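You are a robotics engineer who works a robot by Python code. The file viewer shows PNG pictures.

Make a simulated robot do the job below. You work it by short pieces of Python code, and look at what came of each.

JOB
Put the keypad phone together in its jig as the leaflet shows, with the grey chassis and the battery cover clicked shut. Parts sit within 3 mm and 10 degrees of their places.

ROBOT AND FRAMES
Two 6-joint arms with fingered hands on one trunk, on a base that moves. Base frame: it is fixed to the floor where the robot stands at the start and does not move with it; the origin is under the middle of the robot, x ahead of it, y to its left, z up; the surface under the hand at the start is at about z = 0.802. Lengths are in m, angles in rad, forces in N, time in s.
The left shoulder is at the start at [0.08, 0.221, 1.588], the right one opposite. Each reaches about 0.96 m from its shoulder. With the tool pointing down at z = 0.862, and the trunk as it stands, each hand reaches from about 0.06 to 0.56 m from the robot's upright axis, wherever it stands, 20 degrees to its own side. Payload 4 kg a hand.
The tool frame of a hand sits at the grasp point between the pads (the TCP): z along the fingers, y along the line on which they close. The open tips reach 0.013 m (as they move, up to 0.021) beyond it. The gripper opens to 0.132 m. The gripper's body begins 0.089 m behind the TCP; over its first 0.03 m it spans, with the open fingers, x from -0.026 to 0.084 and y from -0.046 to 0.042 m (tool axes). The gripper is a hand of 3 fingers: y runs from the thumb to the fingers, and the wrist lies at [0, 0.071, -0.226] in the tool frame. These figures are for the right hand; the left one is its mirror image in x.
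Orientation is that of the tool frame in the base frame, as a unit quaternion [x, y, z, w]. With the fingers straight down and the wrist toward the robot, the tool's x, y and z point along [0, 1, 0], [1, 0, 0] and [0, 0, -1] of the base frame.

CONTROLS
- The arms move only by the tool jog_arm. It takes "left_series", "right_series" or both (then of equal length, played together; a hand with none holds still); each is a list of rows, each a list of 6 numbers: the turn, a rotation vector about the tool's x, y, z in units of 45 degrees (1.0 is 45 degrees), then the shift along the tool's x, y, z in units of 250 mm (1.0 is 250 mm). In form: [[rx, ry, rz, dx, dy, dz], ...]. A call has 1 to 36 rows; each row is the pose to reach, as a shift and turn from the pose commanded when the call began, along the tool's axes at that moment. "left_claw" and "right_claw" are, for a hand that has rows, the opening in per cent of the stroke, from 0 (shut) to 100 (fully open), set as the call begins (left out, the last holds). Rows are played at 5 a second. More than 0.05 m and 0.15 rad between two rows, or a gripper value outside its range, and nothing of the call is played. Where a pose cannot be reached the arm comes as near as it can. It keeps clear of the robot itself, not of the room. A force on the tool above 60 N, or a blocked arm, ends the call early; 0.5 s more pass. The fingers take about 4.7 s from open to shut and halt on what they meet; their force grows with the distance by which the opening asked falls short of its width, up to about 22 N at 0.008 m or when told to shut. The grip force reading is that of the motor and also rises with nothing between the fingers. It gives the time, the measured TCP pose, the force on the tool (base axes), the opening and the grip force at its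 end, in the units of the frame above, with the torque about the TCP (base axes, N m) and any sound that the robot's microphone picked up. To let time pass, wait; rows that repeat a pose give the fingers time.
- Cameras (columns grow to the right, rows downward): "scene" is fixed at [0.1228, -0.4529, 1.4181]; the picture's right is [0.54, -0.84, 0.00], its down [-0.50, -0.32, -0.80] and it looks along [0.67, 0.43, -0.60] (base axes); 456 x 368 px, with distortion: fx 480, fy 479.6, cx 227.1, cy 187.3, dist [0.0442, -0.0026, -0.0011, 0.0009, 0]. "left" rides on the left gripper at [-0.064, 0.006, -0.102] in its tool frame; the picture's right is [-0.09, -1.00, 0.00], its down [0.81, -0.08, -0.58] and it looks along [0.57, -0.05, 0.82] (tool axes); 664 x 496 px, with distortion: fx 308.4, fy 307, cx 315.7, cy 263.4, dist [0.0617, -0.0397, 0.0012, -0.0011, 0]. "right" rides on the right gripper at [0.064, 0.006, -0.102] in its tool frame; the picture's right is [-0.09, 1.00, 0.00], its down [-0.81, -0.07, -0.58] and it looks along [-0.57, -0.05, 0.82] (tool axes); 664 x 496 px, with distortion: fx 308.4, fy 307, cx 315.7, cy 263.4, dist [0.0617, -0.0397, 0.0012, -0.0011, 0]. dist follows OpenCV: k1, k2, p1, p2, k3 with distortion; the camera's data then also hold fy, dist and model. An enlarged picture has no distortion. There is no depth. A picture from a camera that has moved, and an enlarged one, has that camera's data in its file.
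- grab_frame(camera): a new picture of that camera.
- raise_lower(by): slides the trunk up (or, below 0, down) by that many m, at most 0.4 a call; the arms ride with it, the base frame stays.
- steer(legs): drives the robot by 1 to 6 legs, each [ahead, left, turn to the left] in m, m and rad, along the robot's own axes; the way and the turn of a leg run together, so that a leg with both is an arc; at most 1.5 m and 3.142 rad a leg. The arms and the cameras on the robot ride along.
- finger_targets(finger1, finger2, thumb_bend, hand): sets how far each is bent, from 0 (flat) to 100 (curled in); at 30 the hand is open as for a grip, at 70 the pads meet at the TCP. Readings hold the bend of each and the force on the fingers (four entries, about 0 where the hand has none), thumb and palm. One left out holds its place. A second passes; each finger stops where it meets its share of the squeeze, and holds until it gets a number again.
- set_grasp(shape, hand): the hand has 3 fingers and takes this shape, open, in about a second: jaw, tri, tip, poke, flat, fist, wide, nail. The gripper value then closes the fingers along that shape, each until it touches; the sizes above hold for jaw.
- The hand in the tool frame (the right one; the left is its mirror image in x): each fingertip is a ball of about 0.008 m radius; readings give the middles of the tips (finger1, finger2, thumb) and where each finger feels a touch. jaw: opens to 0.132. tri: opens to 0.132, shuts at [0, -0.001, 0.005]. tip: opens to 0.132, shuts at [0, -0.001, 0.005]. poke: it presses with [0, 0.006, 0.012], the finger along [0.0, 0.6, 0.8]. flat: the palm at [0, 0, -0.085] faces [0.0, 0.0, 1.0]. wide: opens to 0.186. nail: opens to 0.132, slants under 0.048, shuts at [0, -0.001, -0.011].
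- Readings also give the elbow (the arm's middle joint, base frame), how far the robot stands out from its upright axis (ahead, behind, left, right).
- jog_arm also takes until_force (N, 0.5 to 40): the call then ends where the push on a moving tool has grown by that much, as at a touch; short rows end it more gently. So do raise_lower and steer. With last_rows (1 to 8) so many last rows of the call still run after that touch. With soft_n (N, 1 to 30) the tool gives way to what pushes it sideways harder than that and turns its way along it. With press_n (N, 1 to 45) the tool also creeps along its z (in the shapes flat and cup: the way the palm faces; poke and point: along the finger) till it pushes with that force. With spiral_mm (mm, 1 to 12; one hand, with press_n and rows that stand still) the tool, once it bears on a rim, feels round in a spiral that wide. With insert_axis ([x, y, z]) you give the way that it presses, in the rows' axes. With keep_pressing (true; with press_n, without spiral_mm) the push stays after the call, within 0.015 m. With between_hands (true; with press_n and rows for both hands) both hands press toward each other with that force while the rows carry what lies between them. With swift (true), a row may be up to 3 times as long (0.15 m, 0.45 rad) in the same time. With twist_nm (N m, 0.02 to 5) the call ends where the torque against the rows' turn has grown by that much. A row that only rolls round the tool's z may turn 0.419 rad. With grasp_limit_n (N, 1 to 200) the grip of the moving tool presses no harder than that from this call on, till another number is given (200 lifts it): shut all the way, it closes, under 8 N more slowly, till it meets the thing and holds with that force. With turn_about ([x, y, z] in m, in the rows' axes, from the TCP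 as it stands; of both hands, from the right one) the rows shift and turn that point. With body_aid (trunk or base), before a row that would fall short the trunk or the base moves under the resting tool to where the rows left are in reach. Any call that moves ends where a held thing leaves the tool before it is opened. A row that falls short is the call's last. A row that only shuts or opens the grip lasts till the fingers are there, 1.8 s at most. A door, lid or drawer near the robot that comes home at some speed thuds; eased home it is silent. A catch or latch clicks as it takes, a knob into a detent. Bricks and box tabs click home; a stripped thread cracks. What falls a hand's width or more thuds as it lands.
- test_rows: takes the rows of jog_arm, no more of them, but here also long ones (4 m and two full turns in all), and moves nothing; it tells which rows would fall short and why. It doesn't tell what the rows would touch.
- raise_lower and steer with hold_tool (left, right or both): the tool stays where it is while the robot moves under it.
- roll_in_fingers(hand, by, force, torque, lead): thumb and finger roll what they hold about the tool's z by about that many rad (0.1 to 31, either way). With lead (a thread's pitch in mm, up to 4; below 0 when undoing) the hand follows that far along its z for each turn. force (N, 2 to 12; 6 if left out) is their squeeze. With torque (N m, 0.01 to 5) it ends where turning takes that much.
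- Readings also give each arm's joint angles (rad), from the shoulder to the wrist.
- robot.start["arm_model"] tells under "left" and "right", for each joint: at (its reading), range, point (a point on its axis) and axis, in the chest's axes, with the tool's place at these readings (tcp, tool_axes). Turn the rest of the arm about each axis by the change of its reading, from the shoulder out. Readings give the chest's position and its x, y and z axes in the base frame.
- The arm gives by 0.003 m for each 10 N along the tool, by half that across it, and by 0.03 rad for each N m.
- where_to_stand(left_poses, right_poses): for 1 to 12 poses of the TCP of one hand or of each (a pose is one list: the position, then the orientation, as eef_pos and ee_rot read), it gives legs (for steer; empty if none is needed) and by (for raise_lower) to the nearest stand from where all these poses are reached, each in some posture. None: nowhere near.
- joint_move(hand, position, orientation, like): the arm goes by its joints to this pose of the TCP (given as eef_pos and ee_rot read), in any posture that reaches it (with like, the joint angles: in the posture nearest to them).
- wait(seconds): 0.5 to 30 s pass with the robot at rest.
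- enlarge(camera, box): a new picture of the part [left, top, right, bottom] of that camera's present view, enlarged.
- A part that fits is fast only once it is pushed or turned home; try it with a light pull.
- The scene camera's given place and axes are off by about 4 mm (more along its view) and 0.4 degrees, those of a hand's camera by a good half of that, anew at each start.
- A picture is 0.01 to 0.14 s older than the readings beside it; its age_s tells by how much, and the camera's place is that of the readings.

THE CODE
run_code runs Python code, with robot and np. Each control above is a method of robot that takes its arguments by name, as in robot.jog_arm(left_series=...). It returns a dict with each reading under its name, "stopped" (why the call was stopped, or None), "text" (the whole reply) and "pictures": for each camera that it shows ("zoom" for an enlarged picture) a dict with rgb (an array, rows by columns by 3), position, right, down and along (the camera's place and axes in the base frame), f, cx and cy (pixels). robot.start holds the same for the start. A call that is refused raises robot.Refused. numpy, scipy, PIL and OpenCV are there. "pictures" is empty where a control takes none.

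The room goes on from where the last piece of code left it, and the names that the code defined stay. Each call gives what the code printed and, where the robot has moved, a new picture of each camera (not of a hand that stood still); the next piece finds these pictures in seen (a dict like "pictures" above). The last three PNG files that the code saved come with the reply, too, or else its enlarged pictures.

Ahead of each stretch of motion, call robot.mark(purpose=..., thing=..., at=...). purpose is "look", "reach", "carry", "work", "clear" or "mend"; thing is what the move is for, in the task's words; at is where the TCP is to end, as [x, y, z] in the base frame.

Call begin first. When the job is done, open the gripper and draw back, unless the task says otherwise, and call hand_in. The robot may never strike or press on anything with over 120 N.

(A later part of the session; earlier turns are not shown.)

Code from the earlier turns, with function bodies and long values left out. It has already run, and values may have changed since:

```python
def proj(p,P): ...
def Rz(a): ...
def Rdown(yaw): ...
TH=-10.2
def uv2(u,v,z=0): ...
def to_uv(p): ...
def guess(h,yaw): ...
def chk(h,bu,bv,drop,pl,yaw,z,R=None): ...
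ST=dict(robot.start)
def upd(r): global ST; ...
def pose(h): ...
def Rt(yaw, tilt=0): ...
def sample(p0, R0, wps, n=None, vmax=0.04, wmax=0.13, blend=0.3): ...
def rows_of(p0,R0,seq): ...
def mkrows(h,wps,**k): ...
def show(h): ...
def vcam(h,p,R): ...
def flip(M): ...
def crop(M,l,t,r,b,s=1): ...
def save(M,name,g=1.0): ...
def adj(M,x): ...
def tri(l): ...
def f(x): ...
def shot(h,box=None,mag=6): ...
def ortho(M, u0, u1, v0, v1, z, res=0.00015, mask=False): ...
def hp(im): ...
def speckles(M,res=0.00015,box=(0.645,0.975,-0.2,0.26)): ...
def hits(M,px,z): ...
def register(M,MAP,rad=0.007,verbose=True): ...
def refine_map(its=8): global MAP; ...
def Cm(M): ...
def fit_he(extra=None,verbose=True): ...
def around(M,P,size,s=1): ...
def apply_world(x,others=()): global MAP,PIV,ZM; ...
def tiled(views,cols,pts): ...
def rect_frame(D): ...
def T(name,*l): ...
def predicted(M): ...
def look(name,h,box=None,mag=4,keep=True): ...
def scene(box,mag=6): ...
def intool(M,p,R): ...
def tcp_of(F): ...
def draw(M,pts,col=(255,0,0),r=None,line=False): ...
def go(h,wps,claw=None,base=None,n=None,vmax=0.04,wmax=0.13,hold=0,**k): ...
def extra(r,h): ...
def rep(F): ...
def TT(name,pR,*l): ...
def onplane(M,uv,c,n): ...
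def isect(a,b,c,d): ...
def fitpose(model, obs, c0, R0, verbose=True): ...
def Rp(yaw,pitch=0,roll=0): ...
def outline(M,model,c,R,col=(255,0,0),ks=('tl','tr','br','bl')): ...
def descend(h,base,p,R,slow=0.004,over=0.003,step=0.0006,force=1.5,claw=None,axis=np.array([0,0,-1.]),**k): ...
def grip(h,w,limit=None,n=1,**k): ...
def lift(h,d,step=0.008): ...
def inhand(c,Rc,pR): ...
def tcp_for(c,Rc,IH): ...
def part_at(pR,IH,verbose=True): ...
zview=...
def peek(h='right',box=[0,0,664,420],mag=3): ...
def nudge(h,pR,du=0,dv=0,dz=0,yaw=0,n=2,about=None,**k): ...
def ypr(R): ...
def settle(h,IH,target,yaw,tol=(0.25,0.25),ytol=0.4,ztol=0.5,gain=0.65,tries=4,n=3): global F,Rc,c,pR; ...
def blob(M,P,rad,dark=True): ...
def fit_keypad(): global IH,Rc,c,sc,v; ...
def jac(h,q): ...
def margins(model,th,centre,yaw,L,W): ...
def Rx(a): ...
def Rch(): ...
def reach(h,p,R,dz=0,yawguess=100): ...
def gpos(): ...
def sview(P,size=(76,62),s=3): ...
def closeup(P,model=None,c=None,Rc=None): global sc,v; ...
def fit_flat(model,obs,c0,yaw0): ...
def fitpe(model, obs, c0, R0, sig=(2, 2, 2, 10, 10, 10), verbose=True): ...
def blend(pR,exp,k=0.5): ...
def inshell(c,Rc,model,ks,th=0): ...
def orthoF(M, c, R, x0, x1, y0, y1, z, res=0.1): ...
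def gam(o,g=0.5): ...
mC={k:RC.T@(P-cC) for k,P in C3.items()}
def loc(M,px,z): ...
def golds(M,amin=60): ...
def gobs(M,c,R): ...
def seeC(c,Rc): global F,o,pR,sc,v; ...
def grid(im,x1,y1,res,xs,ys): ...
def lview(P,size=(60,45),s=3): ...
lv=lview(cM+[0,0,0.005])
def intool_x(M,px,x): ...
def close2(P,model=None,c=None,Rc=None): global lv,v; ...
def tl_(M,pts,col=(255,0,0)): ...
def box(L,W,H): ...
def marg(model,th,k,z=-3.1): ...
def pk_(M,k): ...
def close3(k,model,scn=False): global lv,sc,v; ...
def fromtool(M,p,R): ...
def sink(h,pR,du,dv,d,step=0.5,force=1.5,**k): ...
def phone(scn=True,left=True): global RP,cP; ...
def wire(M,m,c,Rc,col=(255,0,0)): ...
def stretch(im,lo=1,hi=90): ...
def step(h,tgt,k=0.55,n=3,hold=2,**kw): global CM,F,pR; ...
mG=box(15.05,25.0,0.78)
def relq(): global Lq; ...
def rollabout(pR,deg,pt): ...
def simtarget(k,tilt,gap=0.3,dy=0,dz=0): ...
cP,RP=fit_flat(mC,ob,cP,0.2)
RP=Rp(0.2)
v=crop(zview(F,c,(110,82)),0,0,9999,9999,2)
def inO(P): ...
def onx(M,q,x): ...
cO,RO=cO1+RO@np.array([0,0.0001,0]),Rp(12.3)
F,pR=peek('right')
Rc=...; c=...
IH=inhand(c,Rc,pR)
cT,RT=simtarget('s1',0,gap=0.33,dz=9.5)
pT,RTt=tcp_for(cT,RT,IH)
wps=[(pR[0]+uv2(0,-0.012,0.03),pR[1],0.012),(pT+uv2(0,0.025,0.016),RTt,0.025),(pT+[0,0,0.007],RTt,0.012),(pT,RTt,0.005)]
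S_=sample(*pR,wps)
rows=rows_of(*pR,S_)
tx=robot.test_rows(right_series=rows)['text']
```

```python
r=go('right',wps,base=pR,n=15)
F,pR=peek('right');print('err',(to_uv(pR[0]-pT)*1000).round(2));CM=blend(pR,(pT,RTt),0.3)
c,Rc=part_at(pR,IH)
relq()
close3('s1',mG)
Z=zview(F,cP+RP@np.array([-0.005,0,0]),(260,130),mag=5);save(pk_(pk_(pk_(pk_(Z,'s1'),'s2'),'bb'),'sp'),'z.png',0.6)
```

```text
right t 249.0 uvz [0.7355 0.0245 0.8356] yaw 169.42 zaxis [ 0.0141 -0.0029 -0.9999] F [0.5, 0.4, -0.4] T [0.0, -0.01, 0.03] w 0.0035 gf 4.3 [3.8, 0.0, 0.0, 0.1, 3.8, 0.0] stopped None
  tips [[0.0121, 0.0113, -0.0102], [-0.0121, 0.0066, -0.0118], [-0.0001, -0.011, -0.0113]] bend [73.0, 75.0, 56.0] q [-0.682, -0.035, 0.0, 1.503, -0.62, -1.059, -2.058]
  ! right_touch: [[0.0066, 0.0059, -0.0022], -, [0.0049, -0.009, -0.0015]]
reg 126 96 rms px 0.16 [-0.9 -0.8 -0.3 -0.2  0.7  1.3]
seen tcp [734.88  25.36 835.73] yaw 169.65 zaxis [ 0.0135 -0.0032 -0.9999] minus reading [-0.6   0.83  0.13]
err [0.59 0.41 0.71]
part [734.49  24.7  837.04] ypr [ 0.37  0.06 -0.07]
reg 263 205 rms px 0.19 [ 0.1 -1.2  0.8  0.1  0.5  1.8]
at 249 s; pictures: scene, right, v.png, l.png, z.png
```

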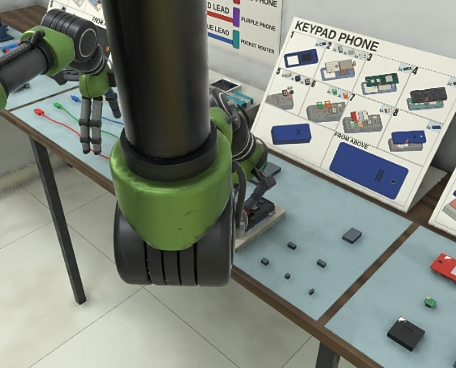

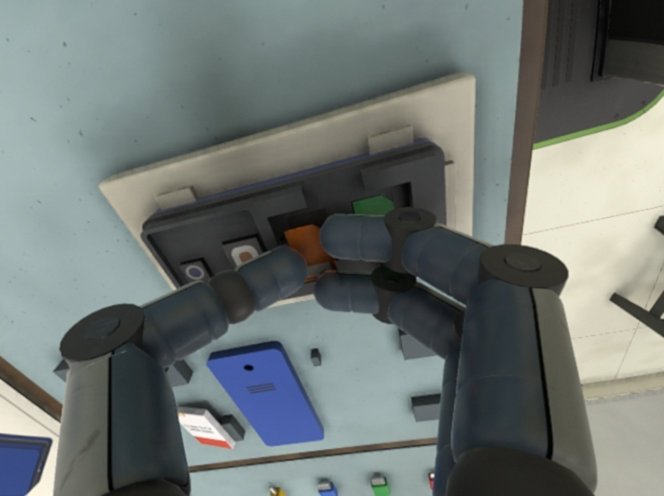

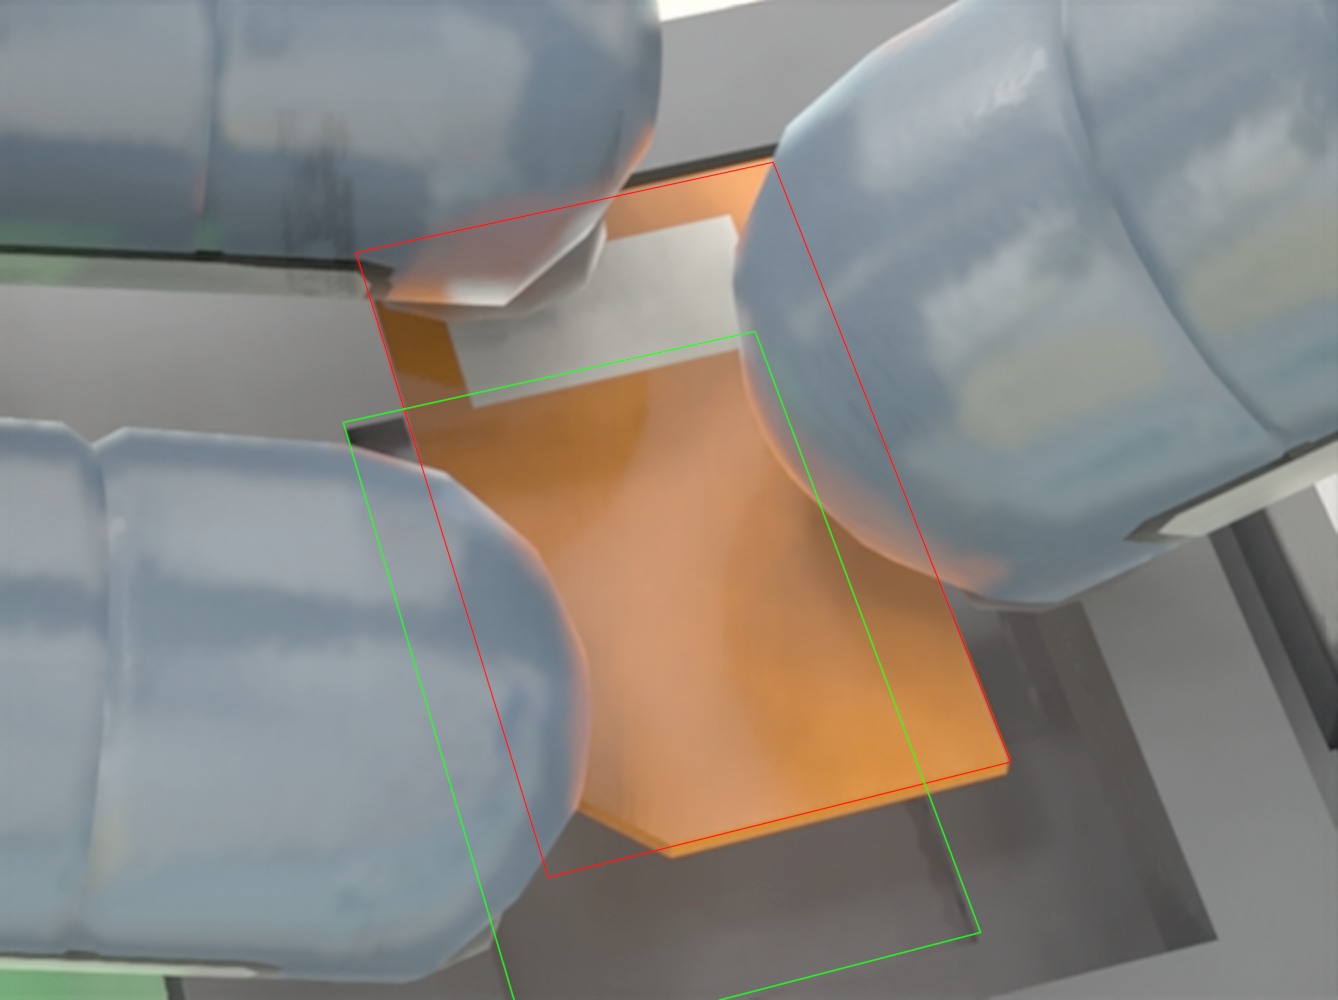

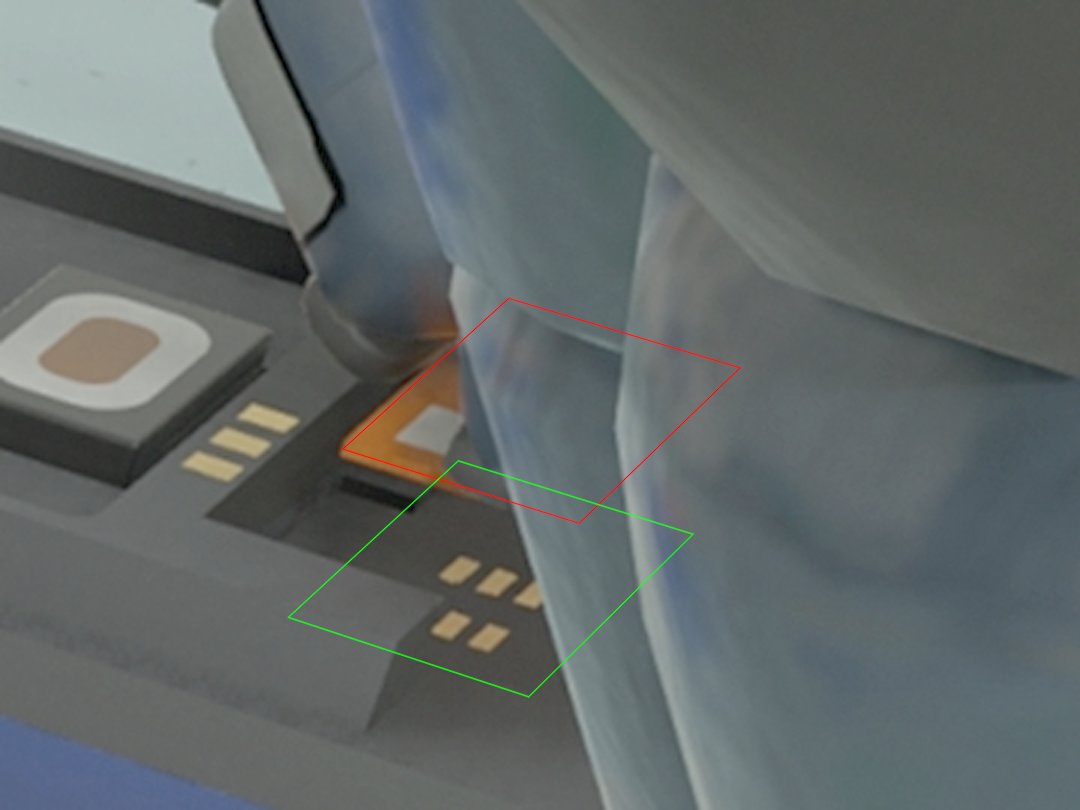

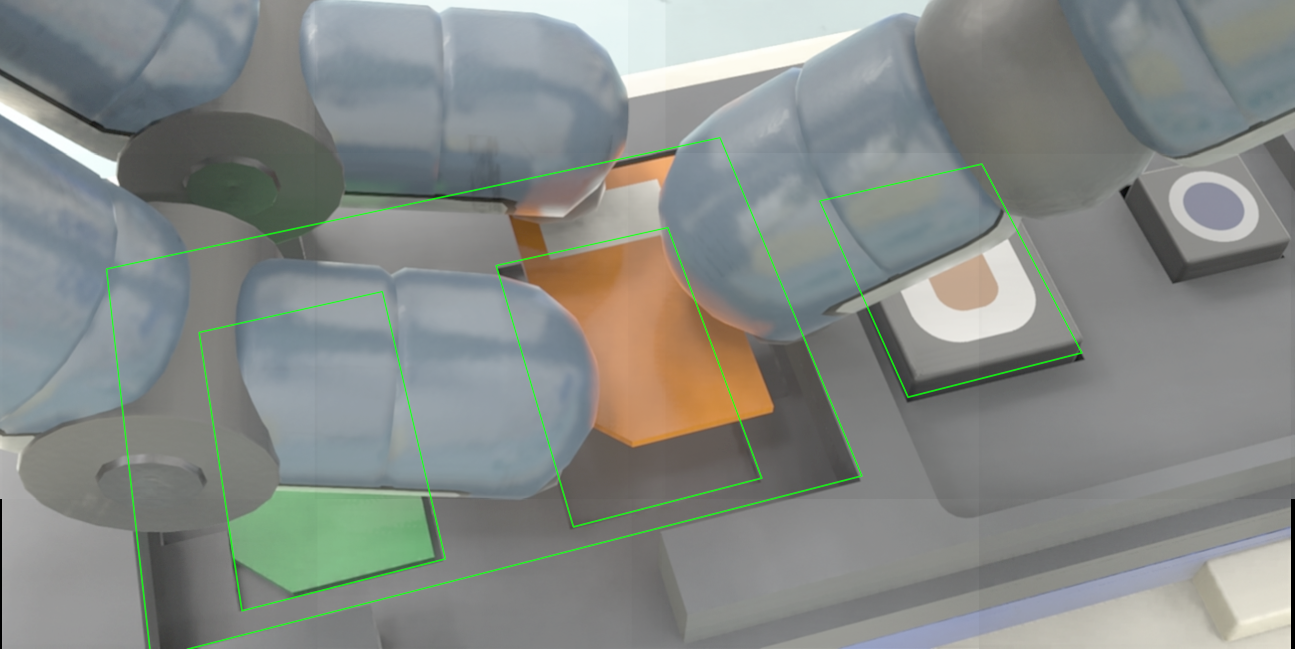

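```python
og=gobs(lv,cP,RP);print(len(og))
c_,R_=fitpe(mC,[('s1_tr',v,(978,940)),('s1_bl',v,(346,430)),('bb_tr',v,(1217,938))]+og,cP,RP,sig=(1,1,0.15,0.05,0.05,0.3))
cP,RP=c_,Rp(ypr(R_)[0])
c,Rc=fitpe(mG,[('tr',v,(1010,761)),('c2',v,(672,846)),('wbr',v,(473,407)),('wtl',v,(730,214)),('tl',lv,(340,447)),('wtl',lv,(394,439)),('wtr',lv,(434,404))],c,Rc,sig=(1,1,0.5,1.5,1.5,3));IH=inhand(c,Rc,pR)
cT,RT=simtarget('s1',0,gap=0.33,dz=4.8)
tg=tcp_for(cT,RT,IH)
r=step('right',tg,n=4,until_force=2.0)
c,Rc=part_at(pR,IH);marg(mG,0.00078,'s1',z=-6.7)
close3('s1',mG)
```

```text
7
fit [740.75  23.95 832.85] ypr [-0.15  0.   -0.01] rms 1.3 max 3.4
fit [734.39  24.54 837.47] ypr [ 0.29  0.41 -0.04] rms 2.6 max 7.1
right t 250.3 uvz [0.7349 0.0248 0.8281] yaw 169.01 zaxis [ 0.017   0.0027 -0.9999] F [0.2, -0.3, 0.5] T [0.02, -0.07, 0.03] w 0.0035 gf 3.8 [3.9, 0.0, 0.1, 0.1, 4.1, 0.1] stopped None
  tips [[0.0121, 0.0113, -0.0102], [-0.0121, 0.0066, -0.0118], [-0.0001, -0.011, -0.0113]] bend [73.0, 75.0, 56.0] q [-0.682, -0.033, 0.0, 1.484, -0.63, -1.045, -2.033]
  ! left_mean force: [0.37, -0.28, 0.05]
  ! right_mean force: [0.24, 0.07, 0.05]
  ! right_touch: [[0.0074, 0.0058, -0.0021], -, [0.0045, -0.0094, -0.0018]]
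reg 113 87 rms px 0.20 [-0.1 -0.5 -0.5 -0.5 -0.7  2.2]
seen tcp [734.78  24.97 829.96] yaw 169.12 zaxis [ 0.0182  0.0013 -0.9998] minus reading [-0.13  0.13  1.86]
err [ 0.49  0.18 -0.03]
part [734.28  24.15 831.7 ] ypr [-0.23  0.14  0.23]
margins far,near,left,right [-0.18  0.81  0.24  0.59] heights [4.8 4.7 4.8 4.7]
at 250 s; pictures: scene, right, v.png, l.png
```

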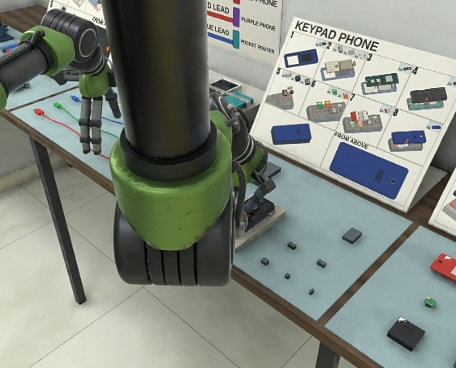

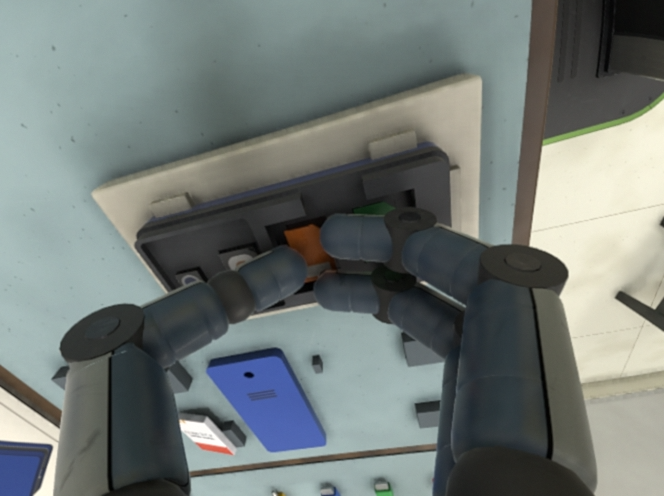

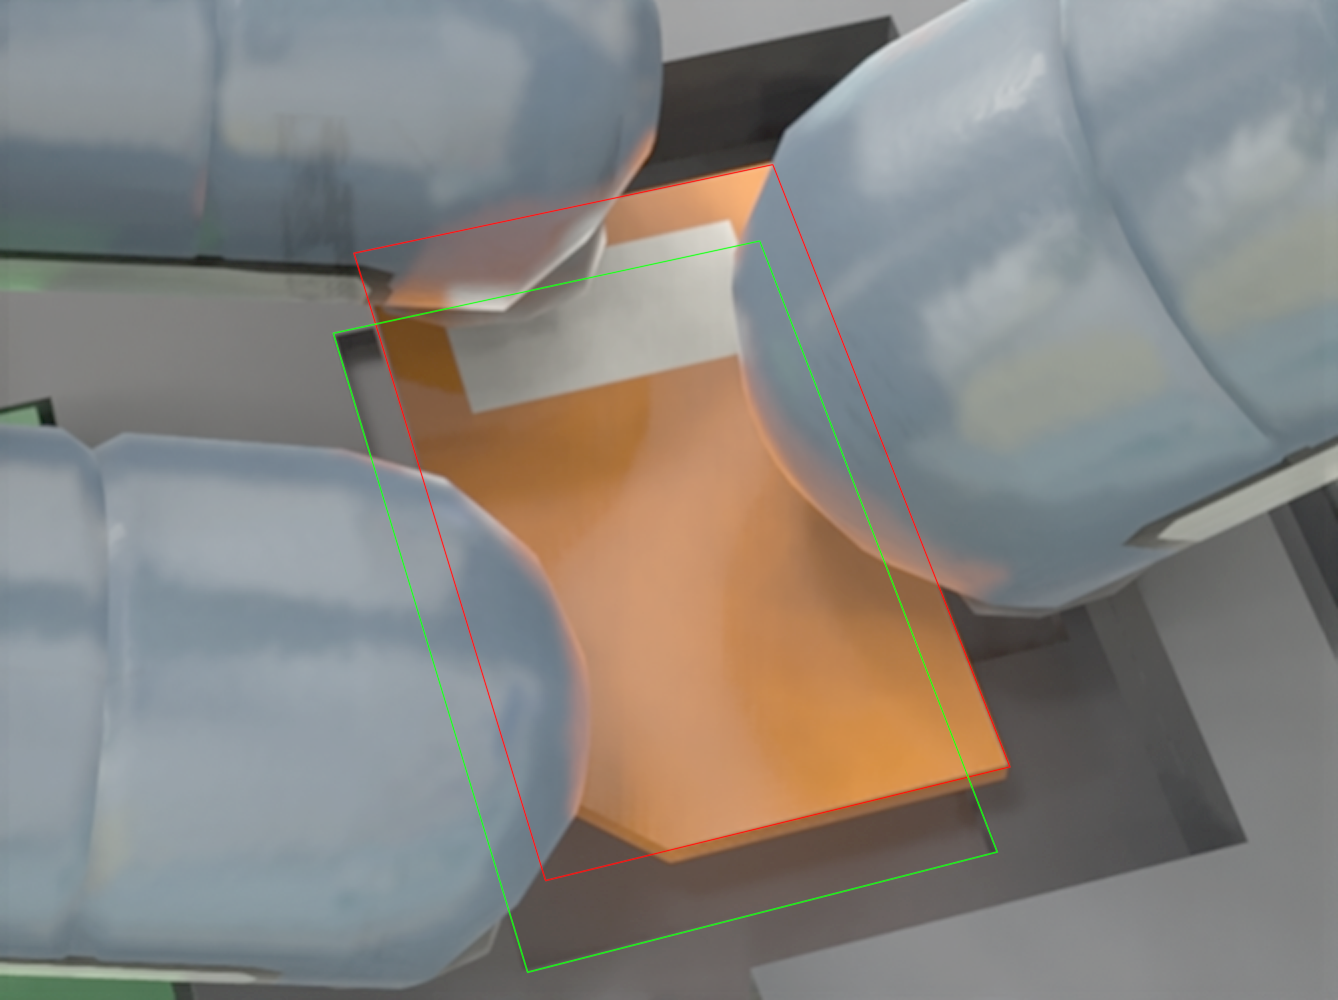

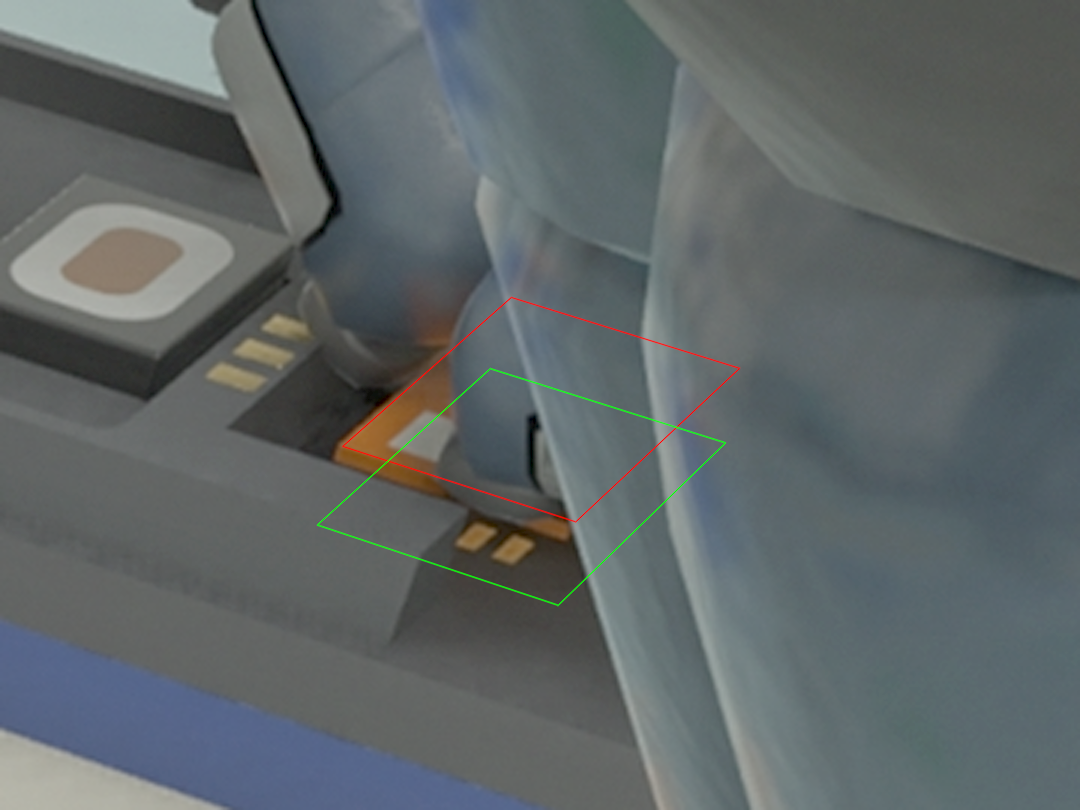

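```python
c,Rc=fitpe(mG,[('tr',v,(1009,766)),('c2',v,(671,851)),('wbr',v,(473,412)),('wtl',v,(729,220)),('tl',lv,(335,450)),('wtl',lv,(389,444)),('wtr',lv,(429,410)),('zbl',lv,(568,539))],c,Rc,sig=(1,1,0.5,1.5,1.5,3));IH=inhand(c,Rc,pR)
m=marg(mG,0.00078,'s1',z=-6.7)
r=sink('right',pR,(m[0]-m[1])/2,(m[2]-m[3])/2,2.8,step=0.4,force=1.3)
F,pR=peek('right')
c,Rc=part_at(pR,IH);marg(mG,0.00078,'s1',z=-6.7)
close3('s1',mG)
```

```text
fit [734.27  24.17 831.63] ypr [-0.35 -0.43  0.04] rms 2.2 max 6.8
margins far,near,left,right [-0.2   0.78  0.2   0.6 ] heights [4.8 4.7 4.7 4.6]
right t 251.8 uvz [0.7338 0.0235 0.83  ] yaw 169.01 zaxis [ 0.017   0.0027 -0.9999] F [0.8, -0.5, 0.6] T [-0.04, 0.01, 0.0] w 0.0029 gf 4.1 [4.0, 0.0, 0.0, 0.0, 4.6, 0.0] stopped stopped in row 5 (right hand): the force on the tool changed by as much as was asked; the commanded pose now lies on the row's line, as far along as the tool got
  tips [[0.0121, 0.0113, -0.0102], [-0.0121, 0.0066, -0.0118], [-0.0001, -0.011, -0.0113]] bend [73.0, 75.0, 57.0] q [-0.682, -0.037, 0.0, 1.487, -0.63, -1.045, -2.033]
  ! right_touch: [[0.0078, 0.0057, -0.0027], -, [0.0048, -0.0096, -0.003]]
  ! stopped in row 5 (right hand): the force on the tool changed by as much as was asked; the commanded pose now lies on the row's line, as far along as the tool got
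reg 115 90 rms px 0.18 [-0.6 -0.3  0.5 -2.  -1.1  1.2]
seen tcp [734.16  24.29 830.08] yaw 169.14 zaxis [ 0.0184  0.0011 -0.9998] minus reading [0.32 0.77 0.08]
part [733.64  23.5  831.75] ypr [-0.33 -0.43  0.02]
margins far,near,left,right [ 0.43  0.16  0.88 -0.07] heights [4.9 4.9 4.8 4.8]
at 252 s; pictures: scene, v.png, l.png
```

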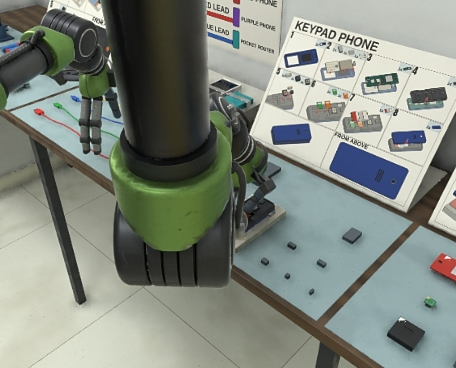

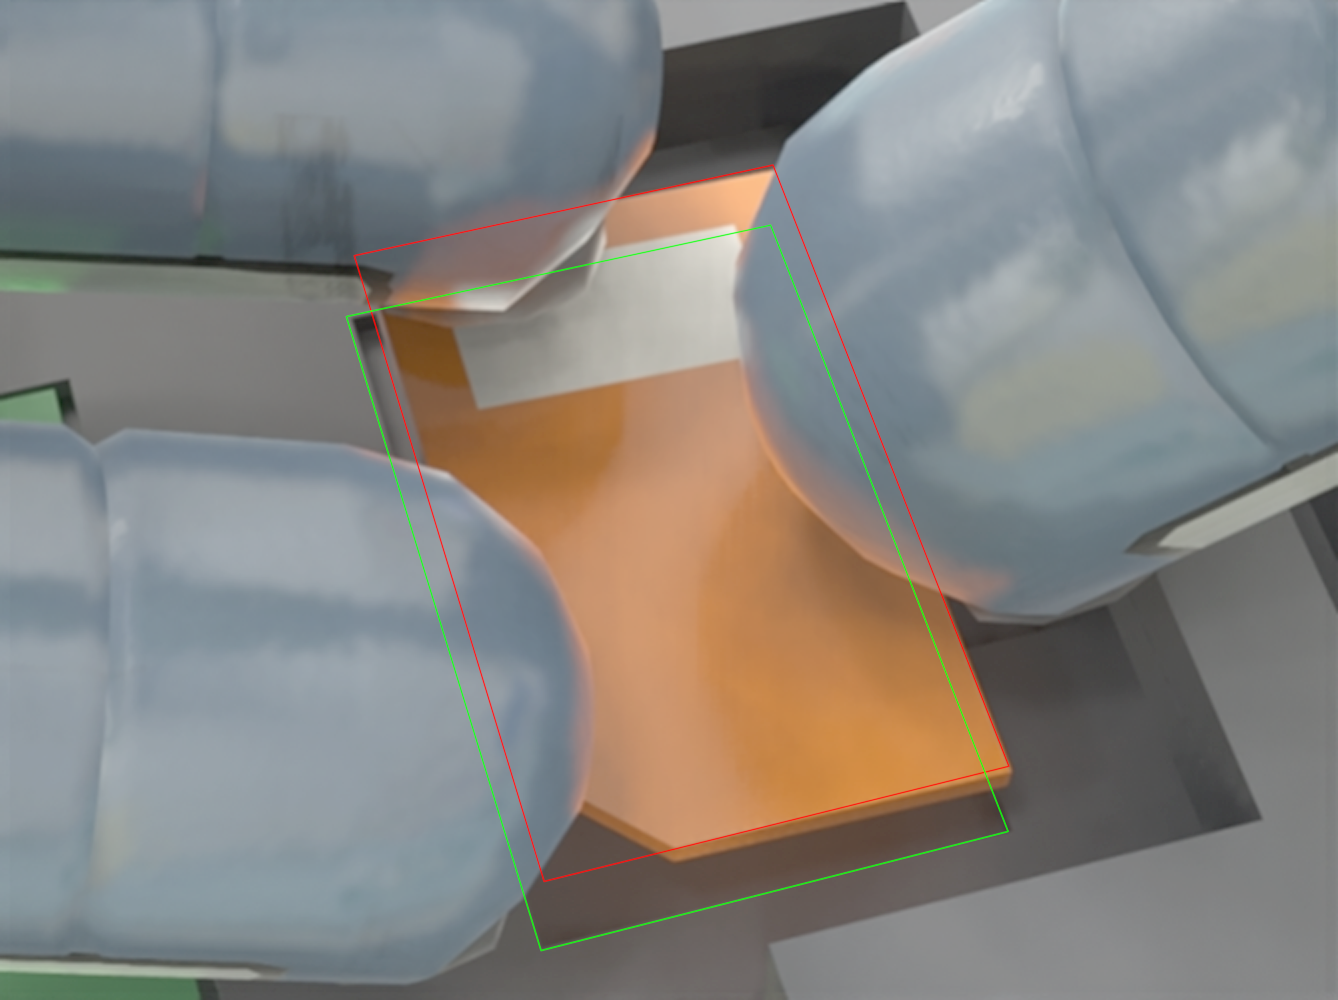

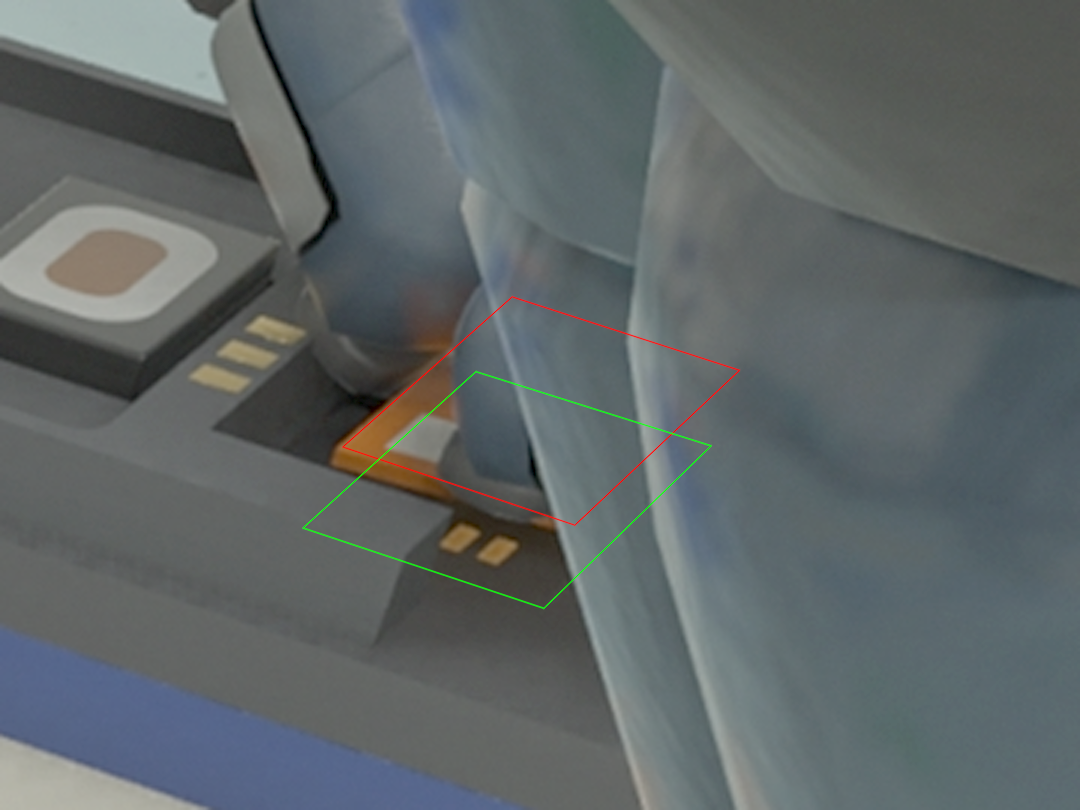

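```python
ob=[('tr',v,(1012,770)),('c2',v,(677,848)),('wbr',v,(478,409)),('wtl',v,(734,225)),(('bl','br'),v,(398,365)),(('bl','br'),v,(424,455)),(('tl','bl'),v,(700,186)),(('tl','tr'),v,(950,607)),('tl',lv,(333,454)),('wtl',lv,(387,447)),('wtr',lv,(426,414)),(('ztl','zbl'),lv,(440,500)),(('ztl','zbl'),lv,(548,530))]
c,Rc=fitpe(mG,ob,c,Rc,sig=(1,1,1,3,3,3));IH=inhand(c,Rc,pR)
for n,M,o in ob:
    if isinstance(n,str): print(n,(proj(M,c+Rc@mG[n])[0]-o).round(1))
og=gobs(lv,cP,RP);print(len(og))
ob2=[('s1_tr',v,(1009,832)),('s1_bl',v,(349,318)),('bb_tr',v,(1262,819)),('bb_tl',v,(905,1)),('s2_tl',v,(68,380))]+og
c_,R_=fitpe(mC,ob2,cP,RP,sig=(1,1,0.15,0.05,0.05,0.5))
cP,RP=c_,Rp(ypr(R_)[0])
m=marg(mG,0.00078,'s1',z=-6.7)
save(pk_(outline(v,mG,c,Rc),'s1'),'v.png',0.6);save(pk_(outline(lv,mG,c,Rc),'s1'),'l.png',0.6)
```

```text
fit [733.86  23.51 831.65] ypr [-0.55  1.7  -0.23] rms 2.1 max 4.7
tr [ 0.7 -0.2]
c2 [-0.4 -1.5]
wbr [0.7 1.7]
wtl [ 3.5 -0.4]
tl [ 2.8 -1.7]
wtl [-4.7  2.6]
wtr [-4.1  1.2]
3
fit [740.88  23.91 832.83] ypr [-0.23 -0.01 -0.  ] rms 2.2 max 6.7
margins far,near,left,right [ 0.34  0.2   0.81 -0.04] heights [4.5 4.6 4.9 5. ]
at 252 s; pictures: v.png, l.png
```

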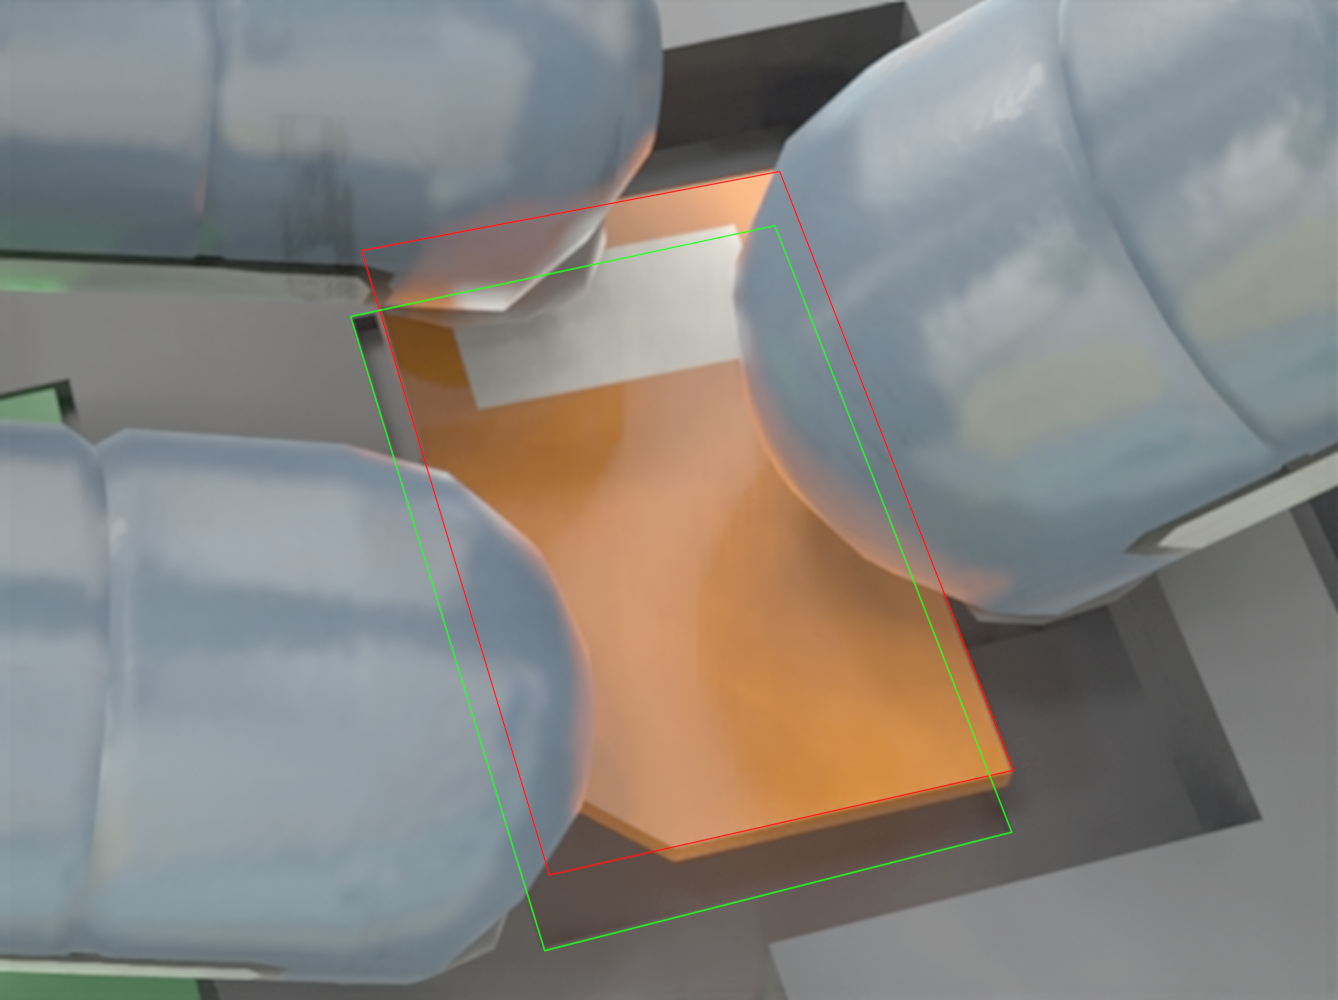

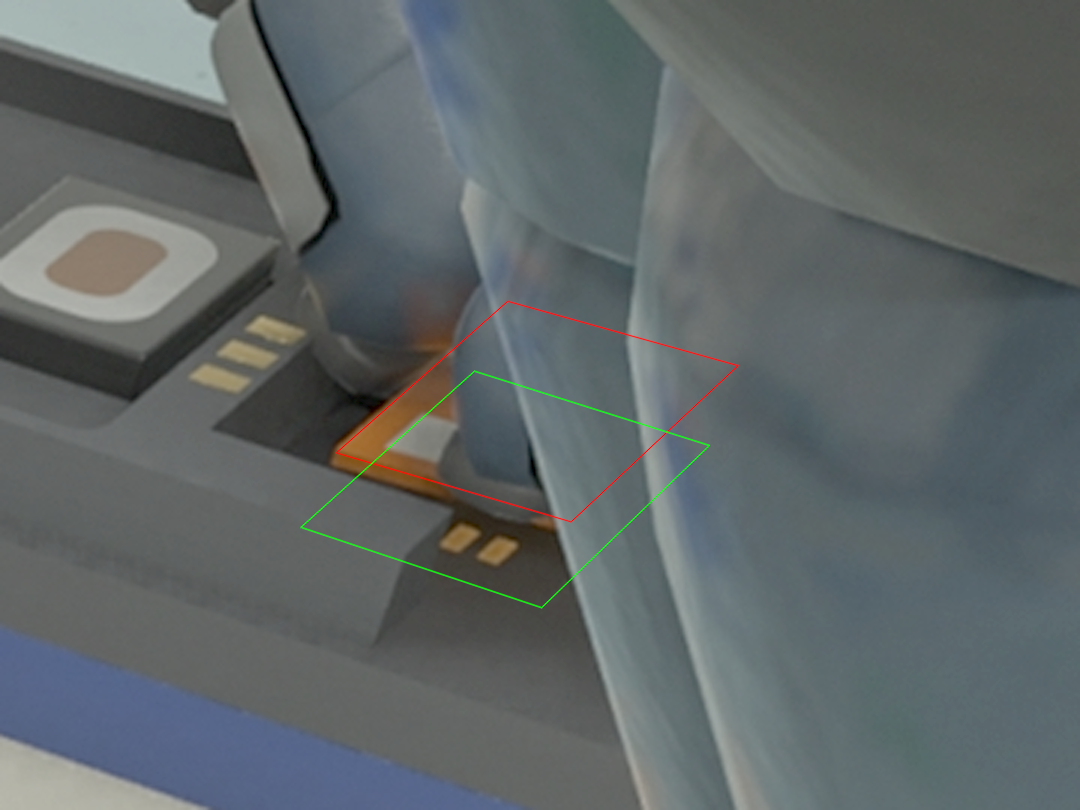

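```python
r=grip('right',0.0121,n=4)
F,pR=peek('right')
c,Rc=simtarget('s1',0)
v=crop(zview(F,c,(110,82)),0,0,9999,9999,2);save(pk_(v,'s1'),'v.png',0.7)
lv=lview(c);save(pk_(lv,'s1'),'l.png',0.6)
```

```text
right t 253.4 uvz [0.7344 0.0235 0.8299] yaw 169.01 zaxis [ 0.017   0.0027 -0.9999] F [-1.5, 1.5, 1.5] T [0.03, -0.04, 0.0] w 0.012 gf 0.1 [0.0, 0.0, 0.0, 0.0, 3.1, 0.0] stopped None
  tips [[0.0118, 0.0152, -0.0097], [-0.0124, 0.0109, -0.0121], [0.0, -0.015, -0.0114]] bend [71.0, 73.0, 52.0] q [-0.684, -0.037, 0.0, 1.489, -0.63, -1.045, -2.033]
  ! left_mean force: [0.14, 0.08, 0.14]
  ! right_mean force: [-1.37, 0.39, 0.91]
  ! right_touch: [-, -, [-0.0047, -0.0146, -0.0034]]
reg 120 91 rms px 0.16 [-0.8 -0.1  0.3 -0.6 -2.1  0.1]
seen tcp [733.68  24.39 830.68] yaw 169.16 zaxis [ 0.0193  0.0015 -0.9998] minus reading [-0.76  0.86  0.78]
at 253 s; pictures: scene, right, v.png, l.png
```

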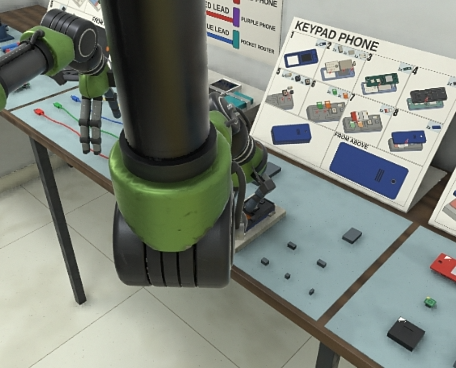

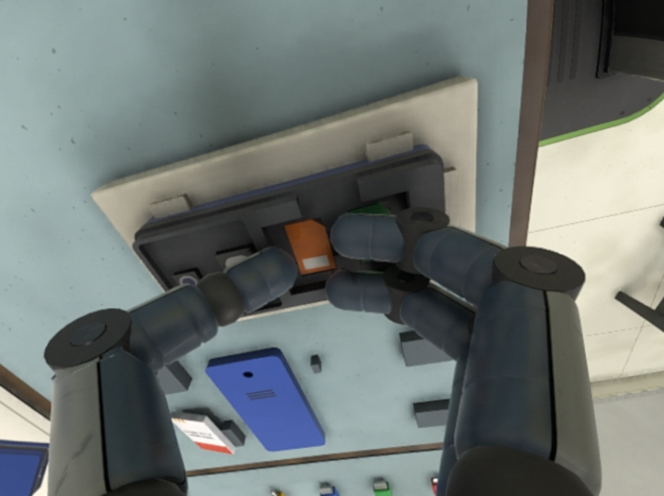

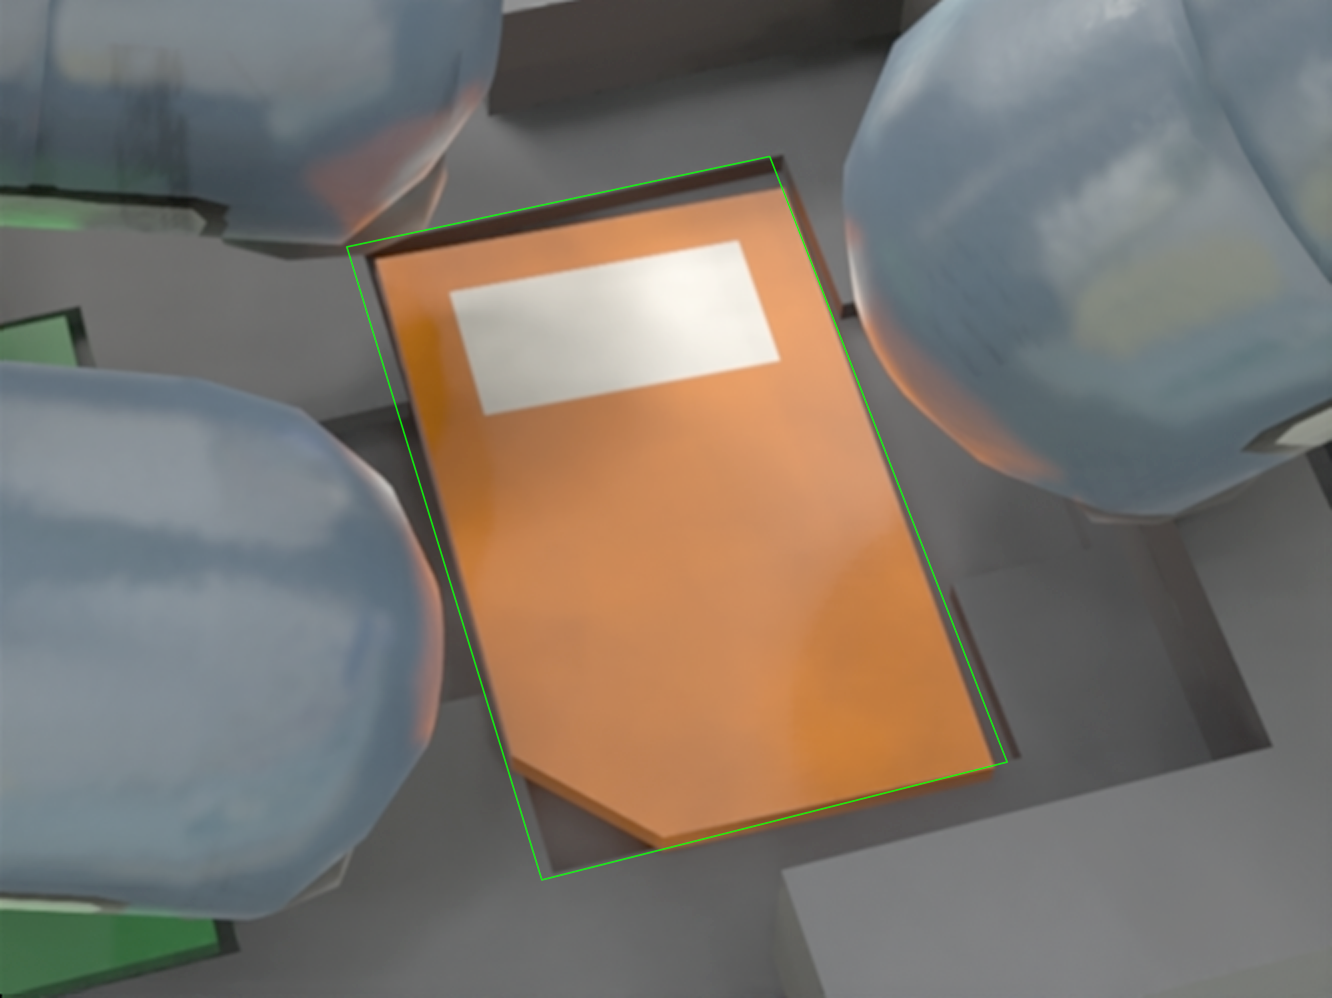

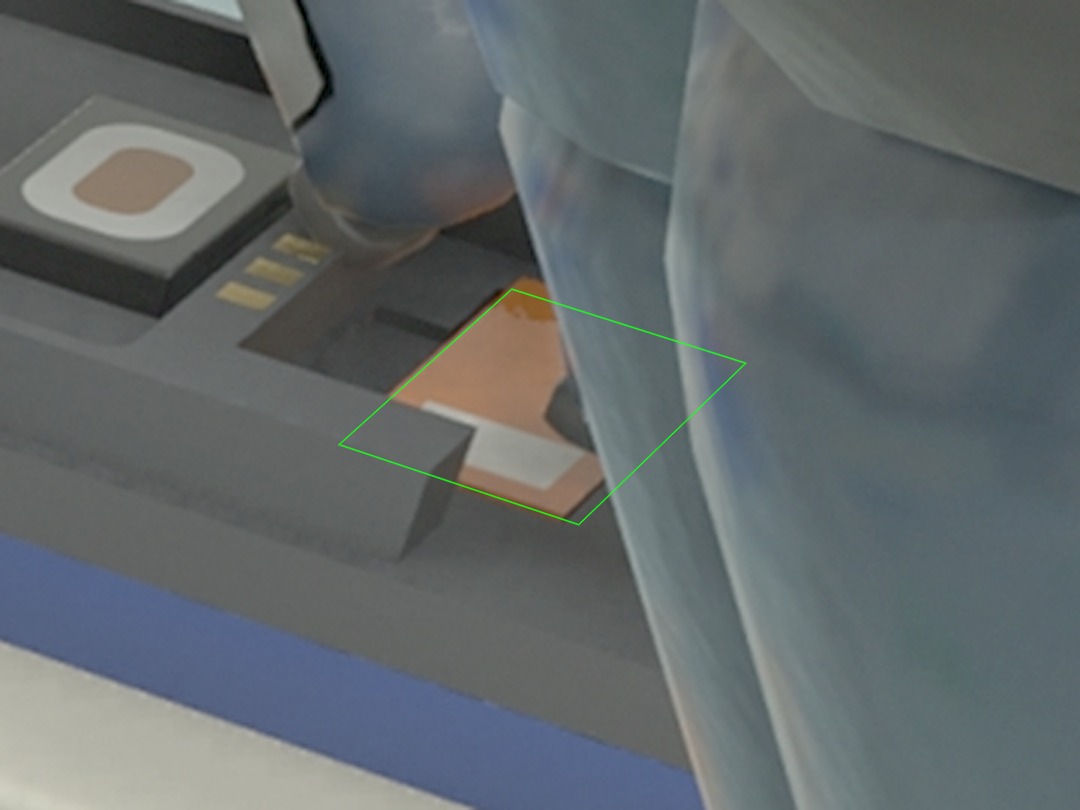

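```python
ob2=[('s1_tr',v,(1022,757)),('s1_bl',v,(364,254)),('s1_tl',v,(785,155)),('s1_br',v,(553,872)),('bb_tr',v,(1272,745)),('s2_tl',v,(79,307)),('s2_tr',v,(240,950))]
c_,R_=fitpe(mC,ob2,cP,RP,sig=(1,1,0.1,0.05,0.05,1))
cP,RP=c_,Rp(ypr(R_)[0])
ob=[('tr',v,(994,766)),('c2',v,(665,838)),('c1',v,(512,755)),('bl',v,(375,260)),('tl',v,(782,188)),('wbr',v,(485,415)),('wtl',v,(738,241)),('wbl',v,(450,292)),('wtr',v,(779,360)),('tr',lv,(522,277)),('wbl',lv,(546,489)),('wbr',lv,(586,455)),('bl',lv,(563,516))]
c,Rc=fitpe(mG,ob,c,Rc,sig=(1,1,1,4,4,4));marg(mG,0.00078,'s1',z=-6.7)
Tb=np.array([0,-0.075,0.0055])
Rk=Rt(172)
spot=c+Rc@np.array([0,-0.002,0])
pk=spot+[0,0,0.008]-Rk@Tb
print(to_uv(pk)*1000,reach('right',pk,Rk,0,180))
print(robot.test_rows(right_series=rows_of(*pR,[(pR[0]+[0,0,0.03],pR[1]),(pk+[0,0,0.02],Rk),(pk,Rk)]))['text'])
print({k:ST[k] for k in ST if 'stand' in k or 'base' in k or 'chest' in k or 'elbow' in k})
pl,Rl=pose('left')
sl=around(sview(pl+[0,0,0.04],size=(90,90),s=1),pl+[0,0,0.04],(500,500),2);save(sl,'s.png',0.7)
```

```text
fit [741.42  23.97 832.74] ypr [-0.34 -0.01 -0.04] rms 3.4 max 11.1
fit [734.01  23.4  827.32] ypr [-2.01  1.1  -2.34] rms 1.9 max 5.8
margins far,near,left,right [ 0.45 -0.48  0.86 -0.42] heights [-0.1  0.9  0.1  1.2]
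[659.6708  31.8435 840.9032] (array([-0.84, -0.16,  1.64, -0.63, -1.14, -1.98]), np.float64(0.0))
every row is in reach
right fingertips at the last pose, as now bent (base frame): [[0.638, -0.092, 0.849], [0.649, -0.07, 0.851], [0.67, -0.09, 0.851]]
{'left_elbow': [0.3288, 0.157, 1.1419], 'right_elbow': [0.3666, -0.25, 1.134], 'stands out': [0.505, 0.29, 0.416, 0.321], 'chest position': [0.3029, -0.0312, 1.5094], 'chest axes': [[0.9877, -0.1562, -0.0008], [0.1562, 0.9877, -0.0005], [0.0008, 0.0004, 1.0]]}
at 253 s; pictures: scene, s.png
```

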